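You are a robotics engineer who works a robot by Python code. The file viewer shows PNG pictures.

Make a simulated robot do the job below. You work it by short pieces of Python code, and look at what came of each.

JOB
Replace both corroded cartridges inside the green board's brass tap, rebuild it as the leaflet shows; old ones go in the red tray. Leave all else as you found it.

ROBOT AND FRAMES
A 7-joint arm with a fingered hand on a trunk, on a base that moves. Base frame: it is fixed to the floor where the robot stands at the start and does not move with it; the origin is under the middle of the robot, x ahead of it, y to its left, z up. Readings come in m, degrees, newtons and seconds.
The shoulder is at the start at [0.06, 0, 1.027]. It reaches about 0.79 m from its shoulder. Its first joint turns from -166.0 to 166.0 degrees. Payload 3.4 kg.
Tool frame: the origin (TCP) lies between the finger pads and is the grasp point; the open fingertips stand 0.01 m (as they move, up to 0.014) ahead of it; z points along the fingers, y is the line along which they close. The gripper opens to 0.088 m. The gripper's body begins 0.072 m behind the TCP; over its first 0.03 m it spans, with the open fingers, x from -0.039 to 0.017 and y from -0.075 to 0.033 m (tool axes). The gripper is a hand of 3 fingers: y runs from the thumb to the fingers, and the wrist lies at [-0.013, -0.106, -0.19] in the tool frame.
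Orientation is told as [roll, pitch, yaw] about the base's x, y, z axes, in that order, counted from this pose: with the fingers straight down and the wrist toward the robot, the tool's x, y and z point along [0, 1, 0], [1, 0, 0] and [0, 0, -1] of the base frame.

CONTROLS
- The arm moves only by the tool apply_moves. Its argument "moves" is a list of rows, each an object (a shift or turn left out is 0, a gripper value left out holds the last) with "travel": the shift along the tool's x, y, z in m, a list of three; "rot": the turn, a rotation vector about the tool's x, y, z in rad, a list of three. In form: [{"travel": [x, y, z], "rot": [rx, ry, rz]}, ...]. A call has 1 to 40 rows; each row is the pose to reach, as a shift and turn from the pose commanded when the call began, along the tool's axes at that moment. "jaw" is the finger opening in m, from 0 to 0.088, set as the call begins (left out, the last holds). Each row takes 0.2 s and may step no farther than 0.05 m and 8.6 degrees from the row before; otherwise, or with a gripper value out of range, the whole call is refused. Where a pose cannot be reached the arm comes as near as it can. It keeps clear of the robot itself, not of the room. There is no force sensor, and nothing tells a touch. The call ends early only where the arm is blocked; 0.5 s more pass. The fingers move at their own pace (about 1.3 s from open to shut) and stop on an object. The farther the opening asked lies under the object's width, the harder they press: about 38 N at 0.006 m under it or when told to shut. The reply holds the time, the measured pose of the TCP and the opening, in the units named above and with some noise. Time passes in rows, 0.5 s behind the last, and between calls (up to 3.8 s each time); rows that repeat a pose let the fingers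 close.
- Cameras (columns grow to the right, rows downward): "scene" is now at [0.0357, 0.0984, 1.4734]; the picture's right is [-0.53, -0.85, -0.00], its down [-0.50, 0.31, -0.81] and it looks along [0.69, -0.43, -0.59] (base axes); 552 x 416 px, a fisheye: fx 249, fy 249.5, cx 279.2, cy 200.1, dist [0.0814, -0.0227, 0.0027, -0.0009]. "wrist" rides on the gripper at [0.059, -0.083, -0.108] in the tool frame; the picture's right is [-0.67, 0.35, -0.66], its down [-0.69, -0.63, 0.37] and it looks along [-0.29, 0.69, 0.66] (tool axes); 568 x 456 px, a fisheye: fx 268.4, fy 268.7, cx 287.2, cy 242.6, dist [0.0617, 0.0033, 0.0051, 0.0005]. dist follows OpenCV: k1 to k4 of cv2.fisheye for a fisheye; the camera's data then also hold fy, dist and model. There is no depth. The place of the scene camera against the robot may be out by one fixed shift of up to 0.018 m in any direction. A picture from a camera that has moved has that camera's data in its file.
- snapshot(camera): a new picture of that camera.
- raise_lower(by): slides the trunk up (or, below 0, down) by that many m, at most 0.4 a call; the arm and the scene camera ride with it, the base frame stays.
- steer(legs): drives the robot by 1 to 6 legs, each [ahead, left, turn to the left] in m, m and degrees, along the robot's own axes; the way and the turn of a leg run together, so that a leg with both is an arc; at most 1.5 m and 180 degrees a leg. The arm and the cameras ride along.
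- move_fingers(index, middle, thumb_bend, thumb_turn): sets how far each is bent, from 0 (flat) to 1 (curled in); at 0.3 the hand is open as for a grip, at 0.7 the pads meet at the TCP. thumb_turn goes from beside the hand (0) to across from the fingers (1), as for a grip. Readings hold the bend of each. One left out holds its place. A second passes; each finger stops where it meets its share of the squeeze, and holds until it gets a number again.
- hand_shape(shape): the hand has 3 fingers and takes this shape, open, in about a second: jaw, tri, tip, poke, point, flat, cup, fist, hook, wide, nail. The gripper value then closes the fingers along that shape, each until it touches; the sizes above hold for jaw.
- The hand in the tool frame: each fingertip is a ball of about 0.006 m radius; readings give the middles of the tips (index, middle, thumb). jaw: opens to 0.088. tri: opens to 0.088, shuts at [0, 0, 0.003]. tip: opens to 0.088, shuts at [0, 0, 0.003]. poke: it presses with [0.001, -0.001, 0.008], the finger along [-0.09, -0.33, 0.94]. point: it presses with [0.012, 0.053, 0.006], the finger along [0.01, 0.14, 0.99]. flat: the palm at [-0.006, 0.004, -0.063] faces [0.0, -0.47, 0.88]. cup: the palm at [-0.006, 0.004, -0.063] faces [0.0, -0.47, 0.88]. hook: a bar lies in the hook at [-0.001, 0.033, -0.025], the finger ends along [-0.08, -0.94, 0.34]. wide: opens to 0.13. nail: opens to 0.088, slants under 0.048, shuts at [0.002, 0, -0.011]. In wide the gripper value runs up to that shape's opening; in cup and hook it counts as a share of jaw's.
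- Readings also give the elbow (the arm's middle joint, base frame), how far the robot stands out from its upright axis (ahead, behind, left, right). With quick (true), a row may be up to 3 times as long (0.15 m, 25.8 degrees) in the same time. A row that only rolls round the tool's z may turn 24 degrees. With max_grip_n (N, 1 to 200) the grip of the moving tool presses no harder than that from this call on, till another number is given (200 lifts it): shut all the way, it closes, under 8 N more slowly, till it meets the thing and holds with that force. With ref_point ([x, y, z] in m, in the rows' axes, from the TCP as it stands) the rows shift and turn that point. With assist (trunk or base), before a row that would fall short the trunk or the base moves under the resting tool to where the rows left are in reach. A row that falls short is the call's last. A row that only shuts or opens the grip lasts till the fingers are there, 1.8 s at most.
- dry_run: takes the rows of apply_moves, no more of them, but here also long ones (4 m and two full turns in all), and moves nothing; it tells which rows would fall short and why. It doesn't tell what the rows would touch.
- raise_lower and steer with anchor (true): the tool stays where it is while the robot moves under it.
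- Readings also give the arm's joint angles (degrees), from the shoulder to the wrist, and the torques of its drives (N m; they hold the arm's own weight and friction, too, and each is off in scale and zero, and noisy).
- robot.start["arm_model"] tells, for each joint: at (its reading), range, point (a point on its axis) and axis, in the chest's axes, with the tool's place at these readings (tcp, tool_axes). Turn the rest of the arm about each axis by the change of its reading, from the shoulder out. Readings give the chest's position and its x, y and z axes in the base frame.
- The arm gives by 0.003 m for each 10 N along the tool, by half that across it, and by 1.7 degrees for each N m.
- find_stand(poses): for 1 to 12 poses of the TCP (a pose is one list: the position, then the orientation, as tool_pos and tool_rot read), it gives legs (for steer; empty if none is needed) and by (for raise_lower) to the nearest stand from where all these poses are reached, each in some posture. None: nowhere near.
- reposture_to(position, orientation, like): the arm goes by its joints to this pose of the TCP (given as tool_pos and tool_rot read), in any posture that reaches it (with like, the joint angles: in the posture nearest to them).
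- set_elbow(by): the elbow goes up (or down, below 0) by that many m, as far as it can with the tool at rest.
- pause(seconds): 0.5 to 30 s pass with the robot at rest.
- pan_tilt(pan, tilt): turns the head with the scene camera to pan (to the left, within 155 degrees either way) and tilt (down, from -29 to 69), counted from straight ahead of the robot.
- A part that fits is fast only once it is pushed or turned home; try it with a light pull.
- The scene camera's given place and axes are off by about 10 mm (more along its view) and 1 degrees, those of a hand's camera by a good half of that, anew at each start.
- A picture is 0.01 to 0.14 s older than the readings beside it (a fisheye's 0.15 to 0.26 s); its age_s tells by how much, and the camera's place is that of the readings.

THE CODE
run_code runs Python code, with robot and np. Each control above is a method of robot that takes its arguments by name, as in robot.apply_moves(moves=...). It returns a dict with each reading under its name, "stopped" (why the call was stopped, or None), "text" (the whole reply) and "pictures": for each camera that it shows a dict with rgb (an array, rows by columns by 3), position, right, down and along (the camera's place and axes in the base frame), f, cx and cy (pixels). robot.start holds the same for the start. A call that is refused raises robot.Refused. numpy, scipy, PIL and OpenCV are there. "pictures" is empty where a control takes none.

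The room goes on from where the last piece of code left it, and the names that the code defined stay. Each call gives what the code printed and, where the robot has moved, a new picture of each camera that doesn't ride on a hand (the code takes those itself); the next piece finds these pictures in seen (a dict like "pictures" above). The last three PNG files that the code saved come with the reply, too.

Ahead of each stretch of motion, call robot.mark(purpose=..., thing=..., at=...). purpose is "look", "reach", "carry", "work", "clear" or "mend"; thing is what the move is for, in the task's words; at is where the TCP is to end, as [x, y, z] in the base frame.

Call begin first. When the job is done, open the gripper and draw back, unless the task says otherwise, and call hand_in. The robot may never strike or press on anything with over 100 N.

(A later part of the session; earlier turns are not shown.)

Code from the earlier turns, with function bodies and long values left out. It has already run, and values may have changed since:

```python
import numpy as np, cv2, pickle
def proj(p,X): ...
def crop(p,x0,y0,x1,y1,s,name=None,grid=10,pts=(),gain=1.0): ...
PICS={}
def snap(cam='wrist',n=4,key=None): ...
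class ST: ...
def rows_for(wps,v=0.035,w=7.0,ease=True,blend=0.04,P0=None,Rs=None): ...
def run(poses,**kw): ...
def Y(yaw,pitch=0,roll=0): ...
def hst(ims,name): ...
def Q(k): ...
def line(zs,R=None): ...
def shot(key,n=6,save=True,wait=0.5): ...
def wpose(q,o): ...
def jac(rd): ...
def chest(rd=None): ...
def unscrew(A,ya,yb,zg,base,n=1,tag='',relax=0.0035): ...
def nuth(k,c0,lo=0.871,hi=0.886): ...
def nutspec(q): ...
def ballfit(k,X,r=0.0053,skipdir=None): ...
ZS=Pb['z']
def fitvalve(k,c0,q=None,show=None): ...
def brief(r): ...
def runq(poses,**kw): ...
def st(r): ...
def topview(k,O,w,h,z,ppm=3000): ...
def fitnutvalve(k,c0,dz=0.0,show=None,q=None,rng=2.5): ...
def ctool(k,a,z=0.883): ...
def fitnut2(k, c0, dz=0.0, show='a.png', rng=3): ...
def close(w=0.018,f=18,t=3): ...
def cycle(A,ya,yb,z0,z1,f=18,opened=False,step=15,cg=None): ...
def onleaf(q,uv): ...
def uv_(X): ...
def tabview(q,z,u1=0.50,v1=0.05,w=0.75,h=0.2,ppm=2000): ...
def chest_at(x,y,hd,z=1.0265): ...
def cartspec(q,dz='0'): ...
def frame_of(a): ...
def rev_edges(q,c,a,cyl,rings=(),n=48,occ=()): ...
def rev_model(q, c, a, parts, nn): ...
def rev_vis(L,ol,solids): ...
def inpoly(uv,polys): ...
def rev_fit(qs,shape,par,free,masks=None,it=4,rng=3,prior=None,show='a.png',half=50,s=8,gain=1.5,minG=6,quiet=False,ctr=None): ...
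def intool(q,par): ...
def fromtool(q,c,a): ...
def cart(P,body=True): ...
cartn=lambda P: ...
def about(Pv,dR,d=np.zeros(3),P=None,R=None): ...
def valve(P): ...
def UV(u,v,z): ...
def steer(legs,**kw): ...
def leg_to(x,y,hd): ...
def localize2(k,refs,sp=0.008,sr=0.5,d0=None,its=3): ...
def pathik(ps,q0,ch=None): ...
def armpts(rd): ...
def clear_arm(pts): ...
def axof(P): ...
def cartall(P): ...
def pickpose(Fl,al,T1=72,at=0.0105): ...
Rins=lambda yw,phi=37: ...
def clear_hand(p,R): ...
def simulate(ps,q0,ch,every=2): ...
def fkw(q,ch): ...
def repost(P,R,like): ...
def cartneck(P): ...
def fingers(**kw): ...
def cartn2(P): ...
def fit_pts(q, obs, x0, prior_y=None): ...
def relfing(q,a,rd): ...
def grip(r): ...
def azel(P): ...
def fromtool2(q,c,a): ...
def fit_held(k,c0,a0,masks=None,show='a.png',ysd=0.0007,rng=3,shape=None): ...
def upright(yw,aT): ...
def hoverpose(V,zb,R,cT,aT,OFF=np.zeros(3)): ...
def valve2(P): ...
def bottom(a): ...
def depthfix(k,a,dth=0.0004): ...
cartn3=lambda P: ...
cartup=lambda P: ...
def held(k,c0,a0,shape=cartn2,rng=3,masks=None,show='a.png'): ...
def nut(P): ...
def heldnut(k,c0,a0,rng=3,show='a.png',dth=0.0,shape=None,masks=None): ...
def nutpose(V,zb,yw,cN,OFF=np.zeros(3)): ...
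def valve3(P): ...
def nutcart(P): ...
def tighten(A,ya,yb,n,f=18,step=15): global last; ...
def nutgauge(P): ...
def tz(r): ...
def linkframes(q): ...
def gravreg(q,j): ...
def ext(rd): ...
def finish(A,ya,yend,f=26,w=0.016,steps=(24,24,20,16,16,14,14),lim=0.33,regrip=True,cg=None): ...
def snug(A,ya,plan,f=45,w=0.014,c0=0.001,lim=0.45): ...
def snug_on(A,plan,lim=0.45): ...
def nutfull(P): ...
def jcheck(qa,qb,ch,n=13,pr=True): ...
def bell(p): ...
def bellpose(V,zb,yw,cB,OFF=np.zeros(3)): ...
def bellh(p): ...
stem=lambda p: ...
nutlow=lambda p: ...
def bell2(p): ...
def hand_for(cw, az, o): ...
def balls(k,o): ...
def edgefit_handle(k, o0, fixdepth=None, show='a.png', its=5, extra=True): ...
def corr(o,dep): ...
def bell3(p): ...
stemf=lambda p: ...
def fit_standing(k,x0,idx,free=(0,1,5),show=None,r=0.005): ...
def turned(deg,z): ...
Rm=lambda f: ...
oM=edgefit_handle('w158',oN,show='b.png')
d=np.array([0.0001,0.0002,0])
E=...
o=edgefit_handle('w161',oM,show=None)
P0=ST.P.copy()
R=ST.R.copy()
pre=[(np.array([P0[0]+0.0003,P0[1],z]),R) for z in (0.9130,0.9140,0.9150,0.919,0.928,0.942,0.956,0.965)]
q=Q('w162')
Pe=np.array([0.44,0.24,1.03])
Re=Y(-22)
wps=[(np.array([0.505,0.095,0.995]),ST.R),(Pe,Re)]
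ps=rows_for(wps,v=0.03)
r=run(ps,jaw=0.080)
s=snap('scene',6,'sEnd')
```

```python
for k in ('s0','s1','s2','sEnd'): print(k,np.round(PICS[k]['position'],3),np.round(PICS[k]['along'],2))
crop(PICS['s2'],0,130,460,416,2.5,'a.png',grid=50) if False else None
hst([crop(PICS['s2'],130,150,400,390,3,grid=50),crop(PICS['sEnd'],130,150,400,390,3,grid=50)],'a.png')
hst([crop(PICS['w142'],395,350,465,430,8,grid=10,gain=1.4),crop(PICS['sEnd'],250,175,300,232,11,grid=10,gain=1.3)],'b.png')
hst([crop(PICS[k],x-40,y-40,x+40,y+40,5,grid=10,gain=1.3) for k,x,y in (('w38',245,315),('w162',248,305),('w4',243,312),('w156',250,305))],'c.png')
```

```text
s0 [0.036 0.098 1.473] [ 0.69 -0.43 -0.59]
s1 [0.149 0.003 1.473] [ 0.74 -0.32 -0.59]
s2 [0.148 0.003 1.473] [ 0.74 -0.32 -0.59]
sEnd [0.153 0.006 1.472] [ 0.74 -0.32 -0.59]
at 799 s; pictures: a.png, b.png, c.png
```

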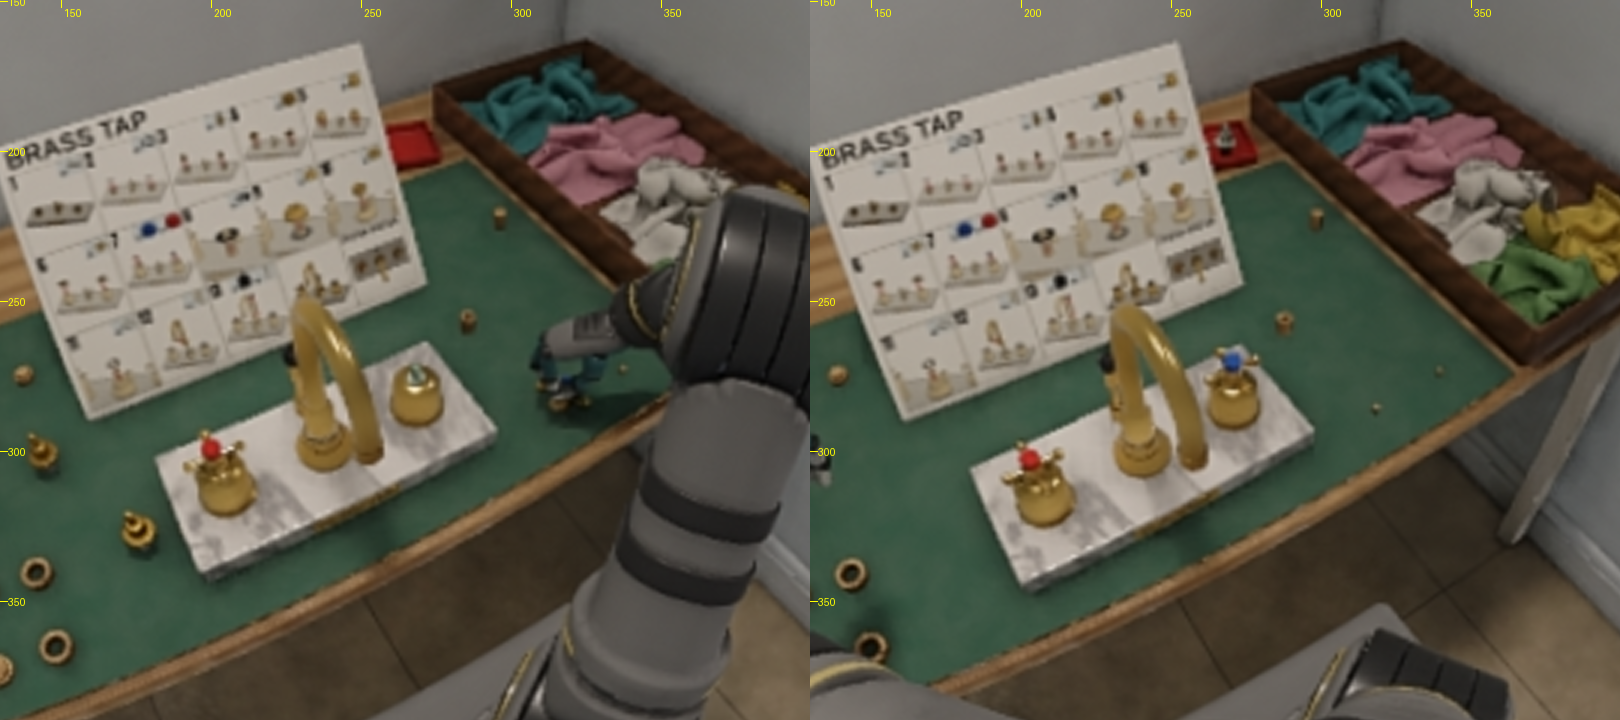

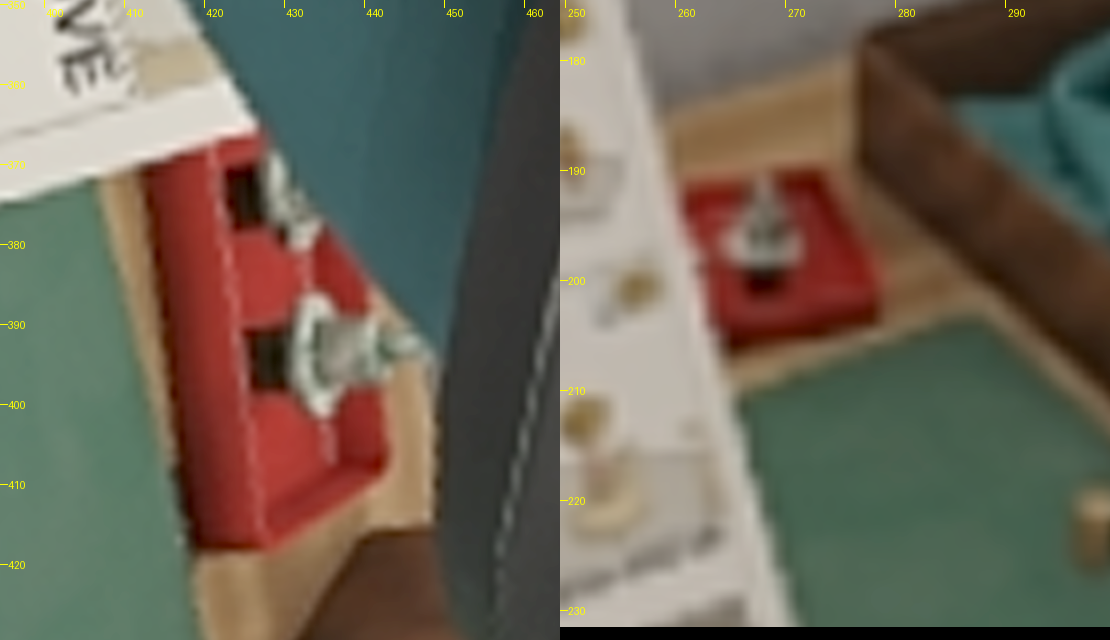

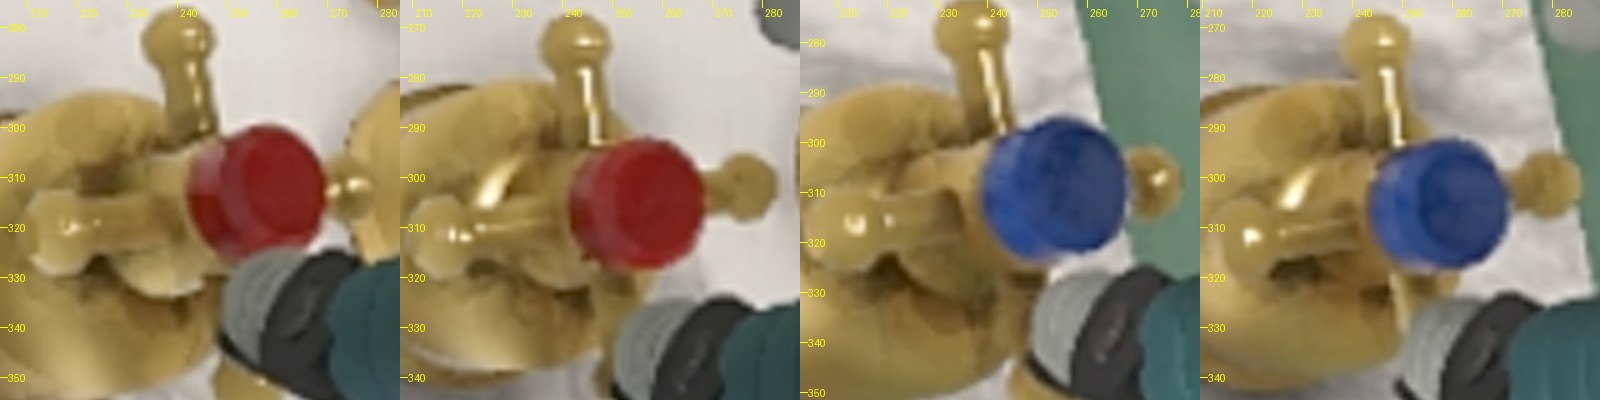

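```python
from PIL import Image
def rect(k,O,e1,e2,w,h,ppm=9000):
    q=Q(k); us,vs=np.meshgrid(np.arange(int(w*ppm))/ppm,np.arange(int(h*ppm))/ppm)
    X=O+us.reshape(-1,1)*e1+vs.reshape(-1,1)*e2; uv=proj(q,X).astype(np.float32).reshape(*us.shape,2)
    return cv2.remap(np.clip(q['rgb'],0,255).astype(np.float32),uv[...,0],uv[...,1],cv2.INTER_CUBIC)
a=np.radians(10.7); ex=np.array([np.cos(a),np.sin(a),0]); ey=np.array([-np.sin(a),np.cos(a),0]); C=np.array([0.5368,-0.0308,0])
ims=[]
for k in ('w147','w148'):
    O=C-ex*0.062+ey*0.075+np.array([0,0,ZS+0.004]); ims.append(rect(k,O,-ey,np.array([0,0,-1.]),0.15,0.035))
Image.fromarray(np.clip(np.vstack(ims)*1.5,0,255).astype(np.uint8)).save('a.png')
crop(PICS['s0'],150,230,330,350,7,'b.png',grid=50,gain=1.4)
```

```text
at 799 s; pictures: a.png, b.png
```

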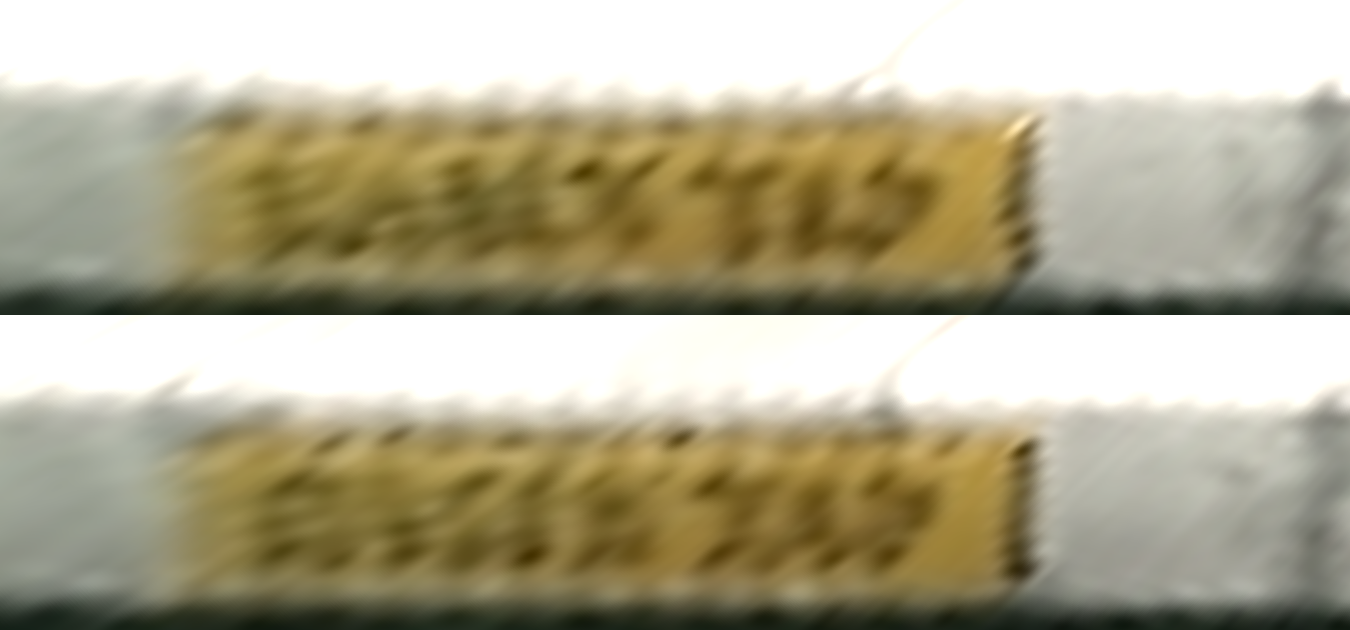

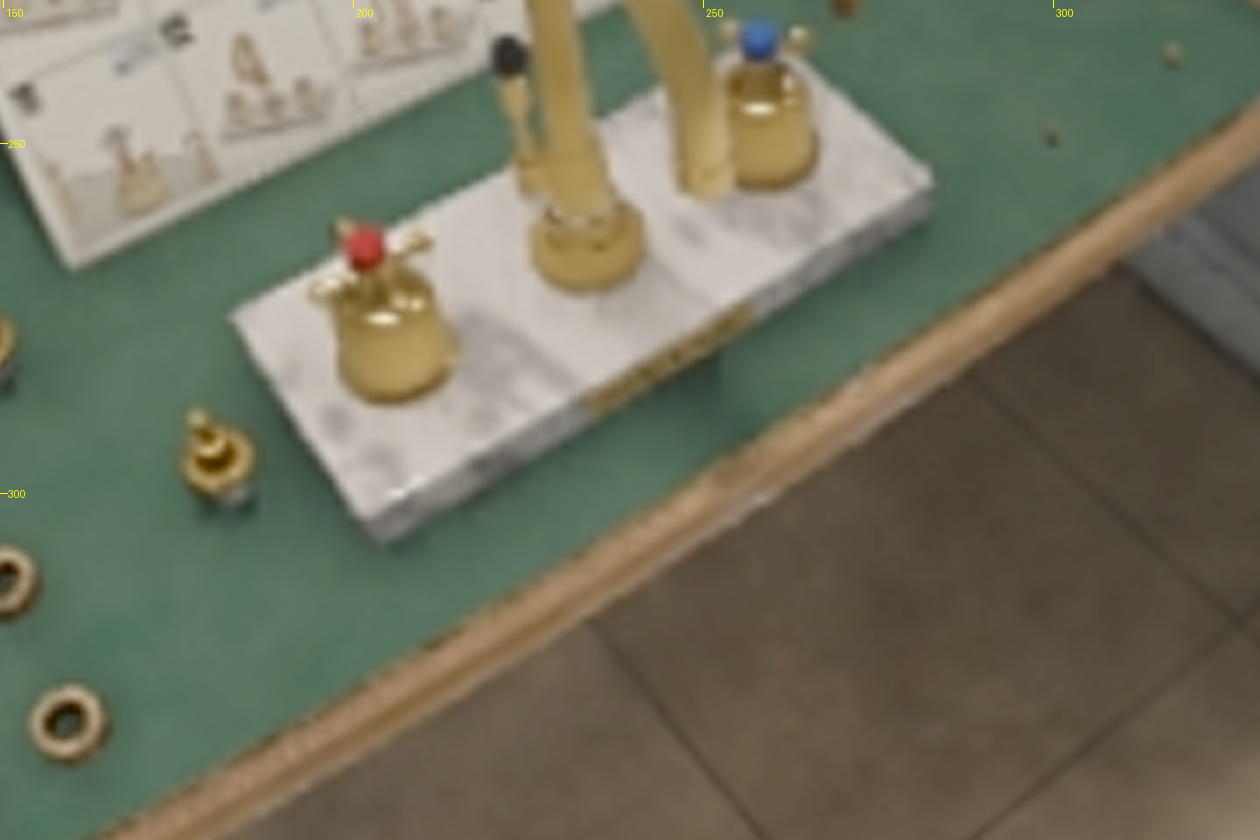

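Request:
hand_in()

```text
Handed in.
```

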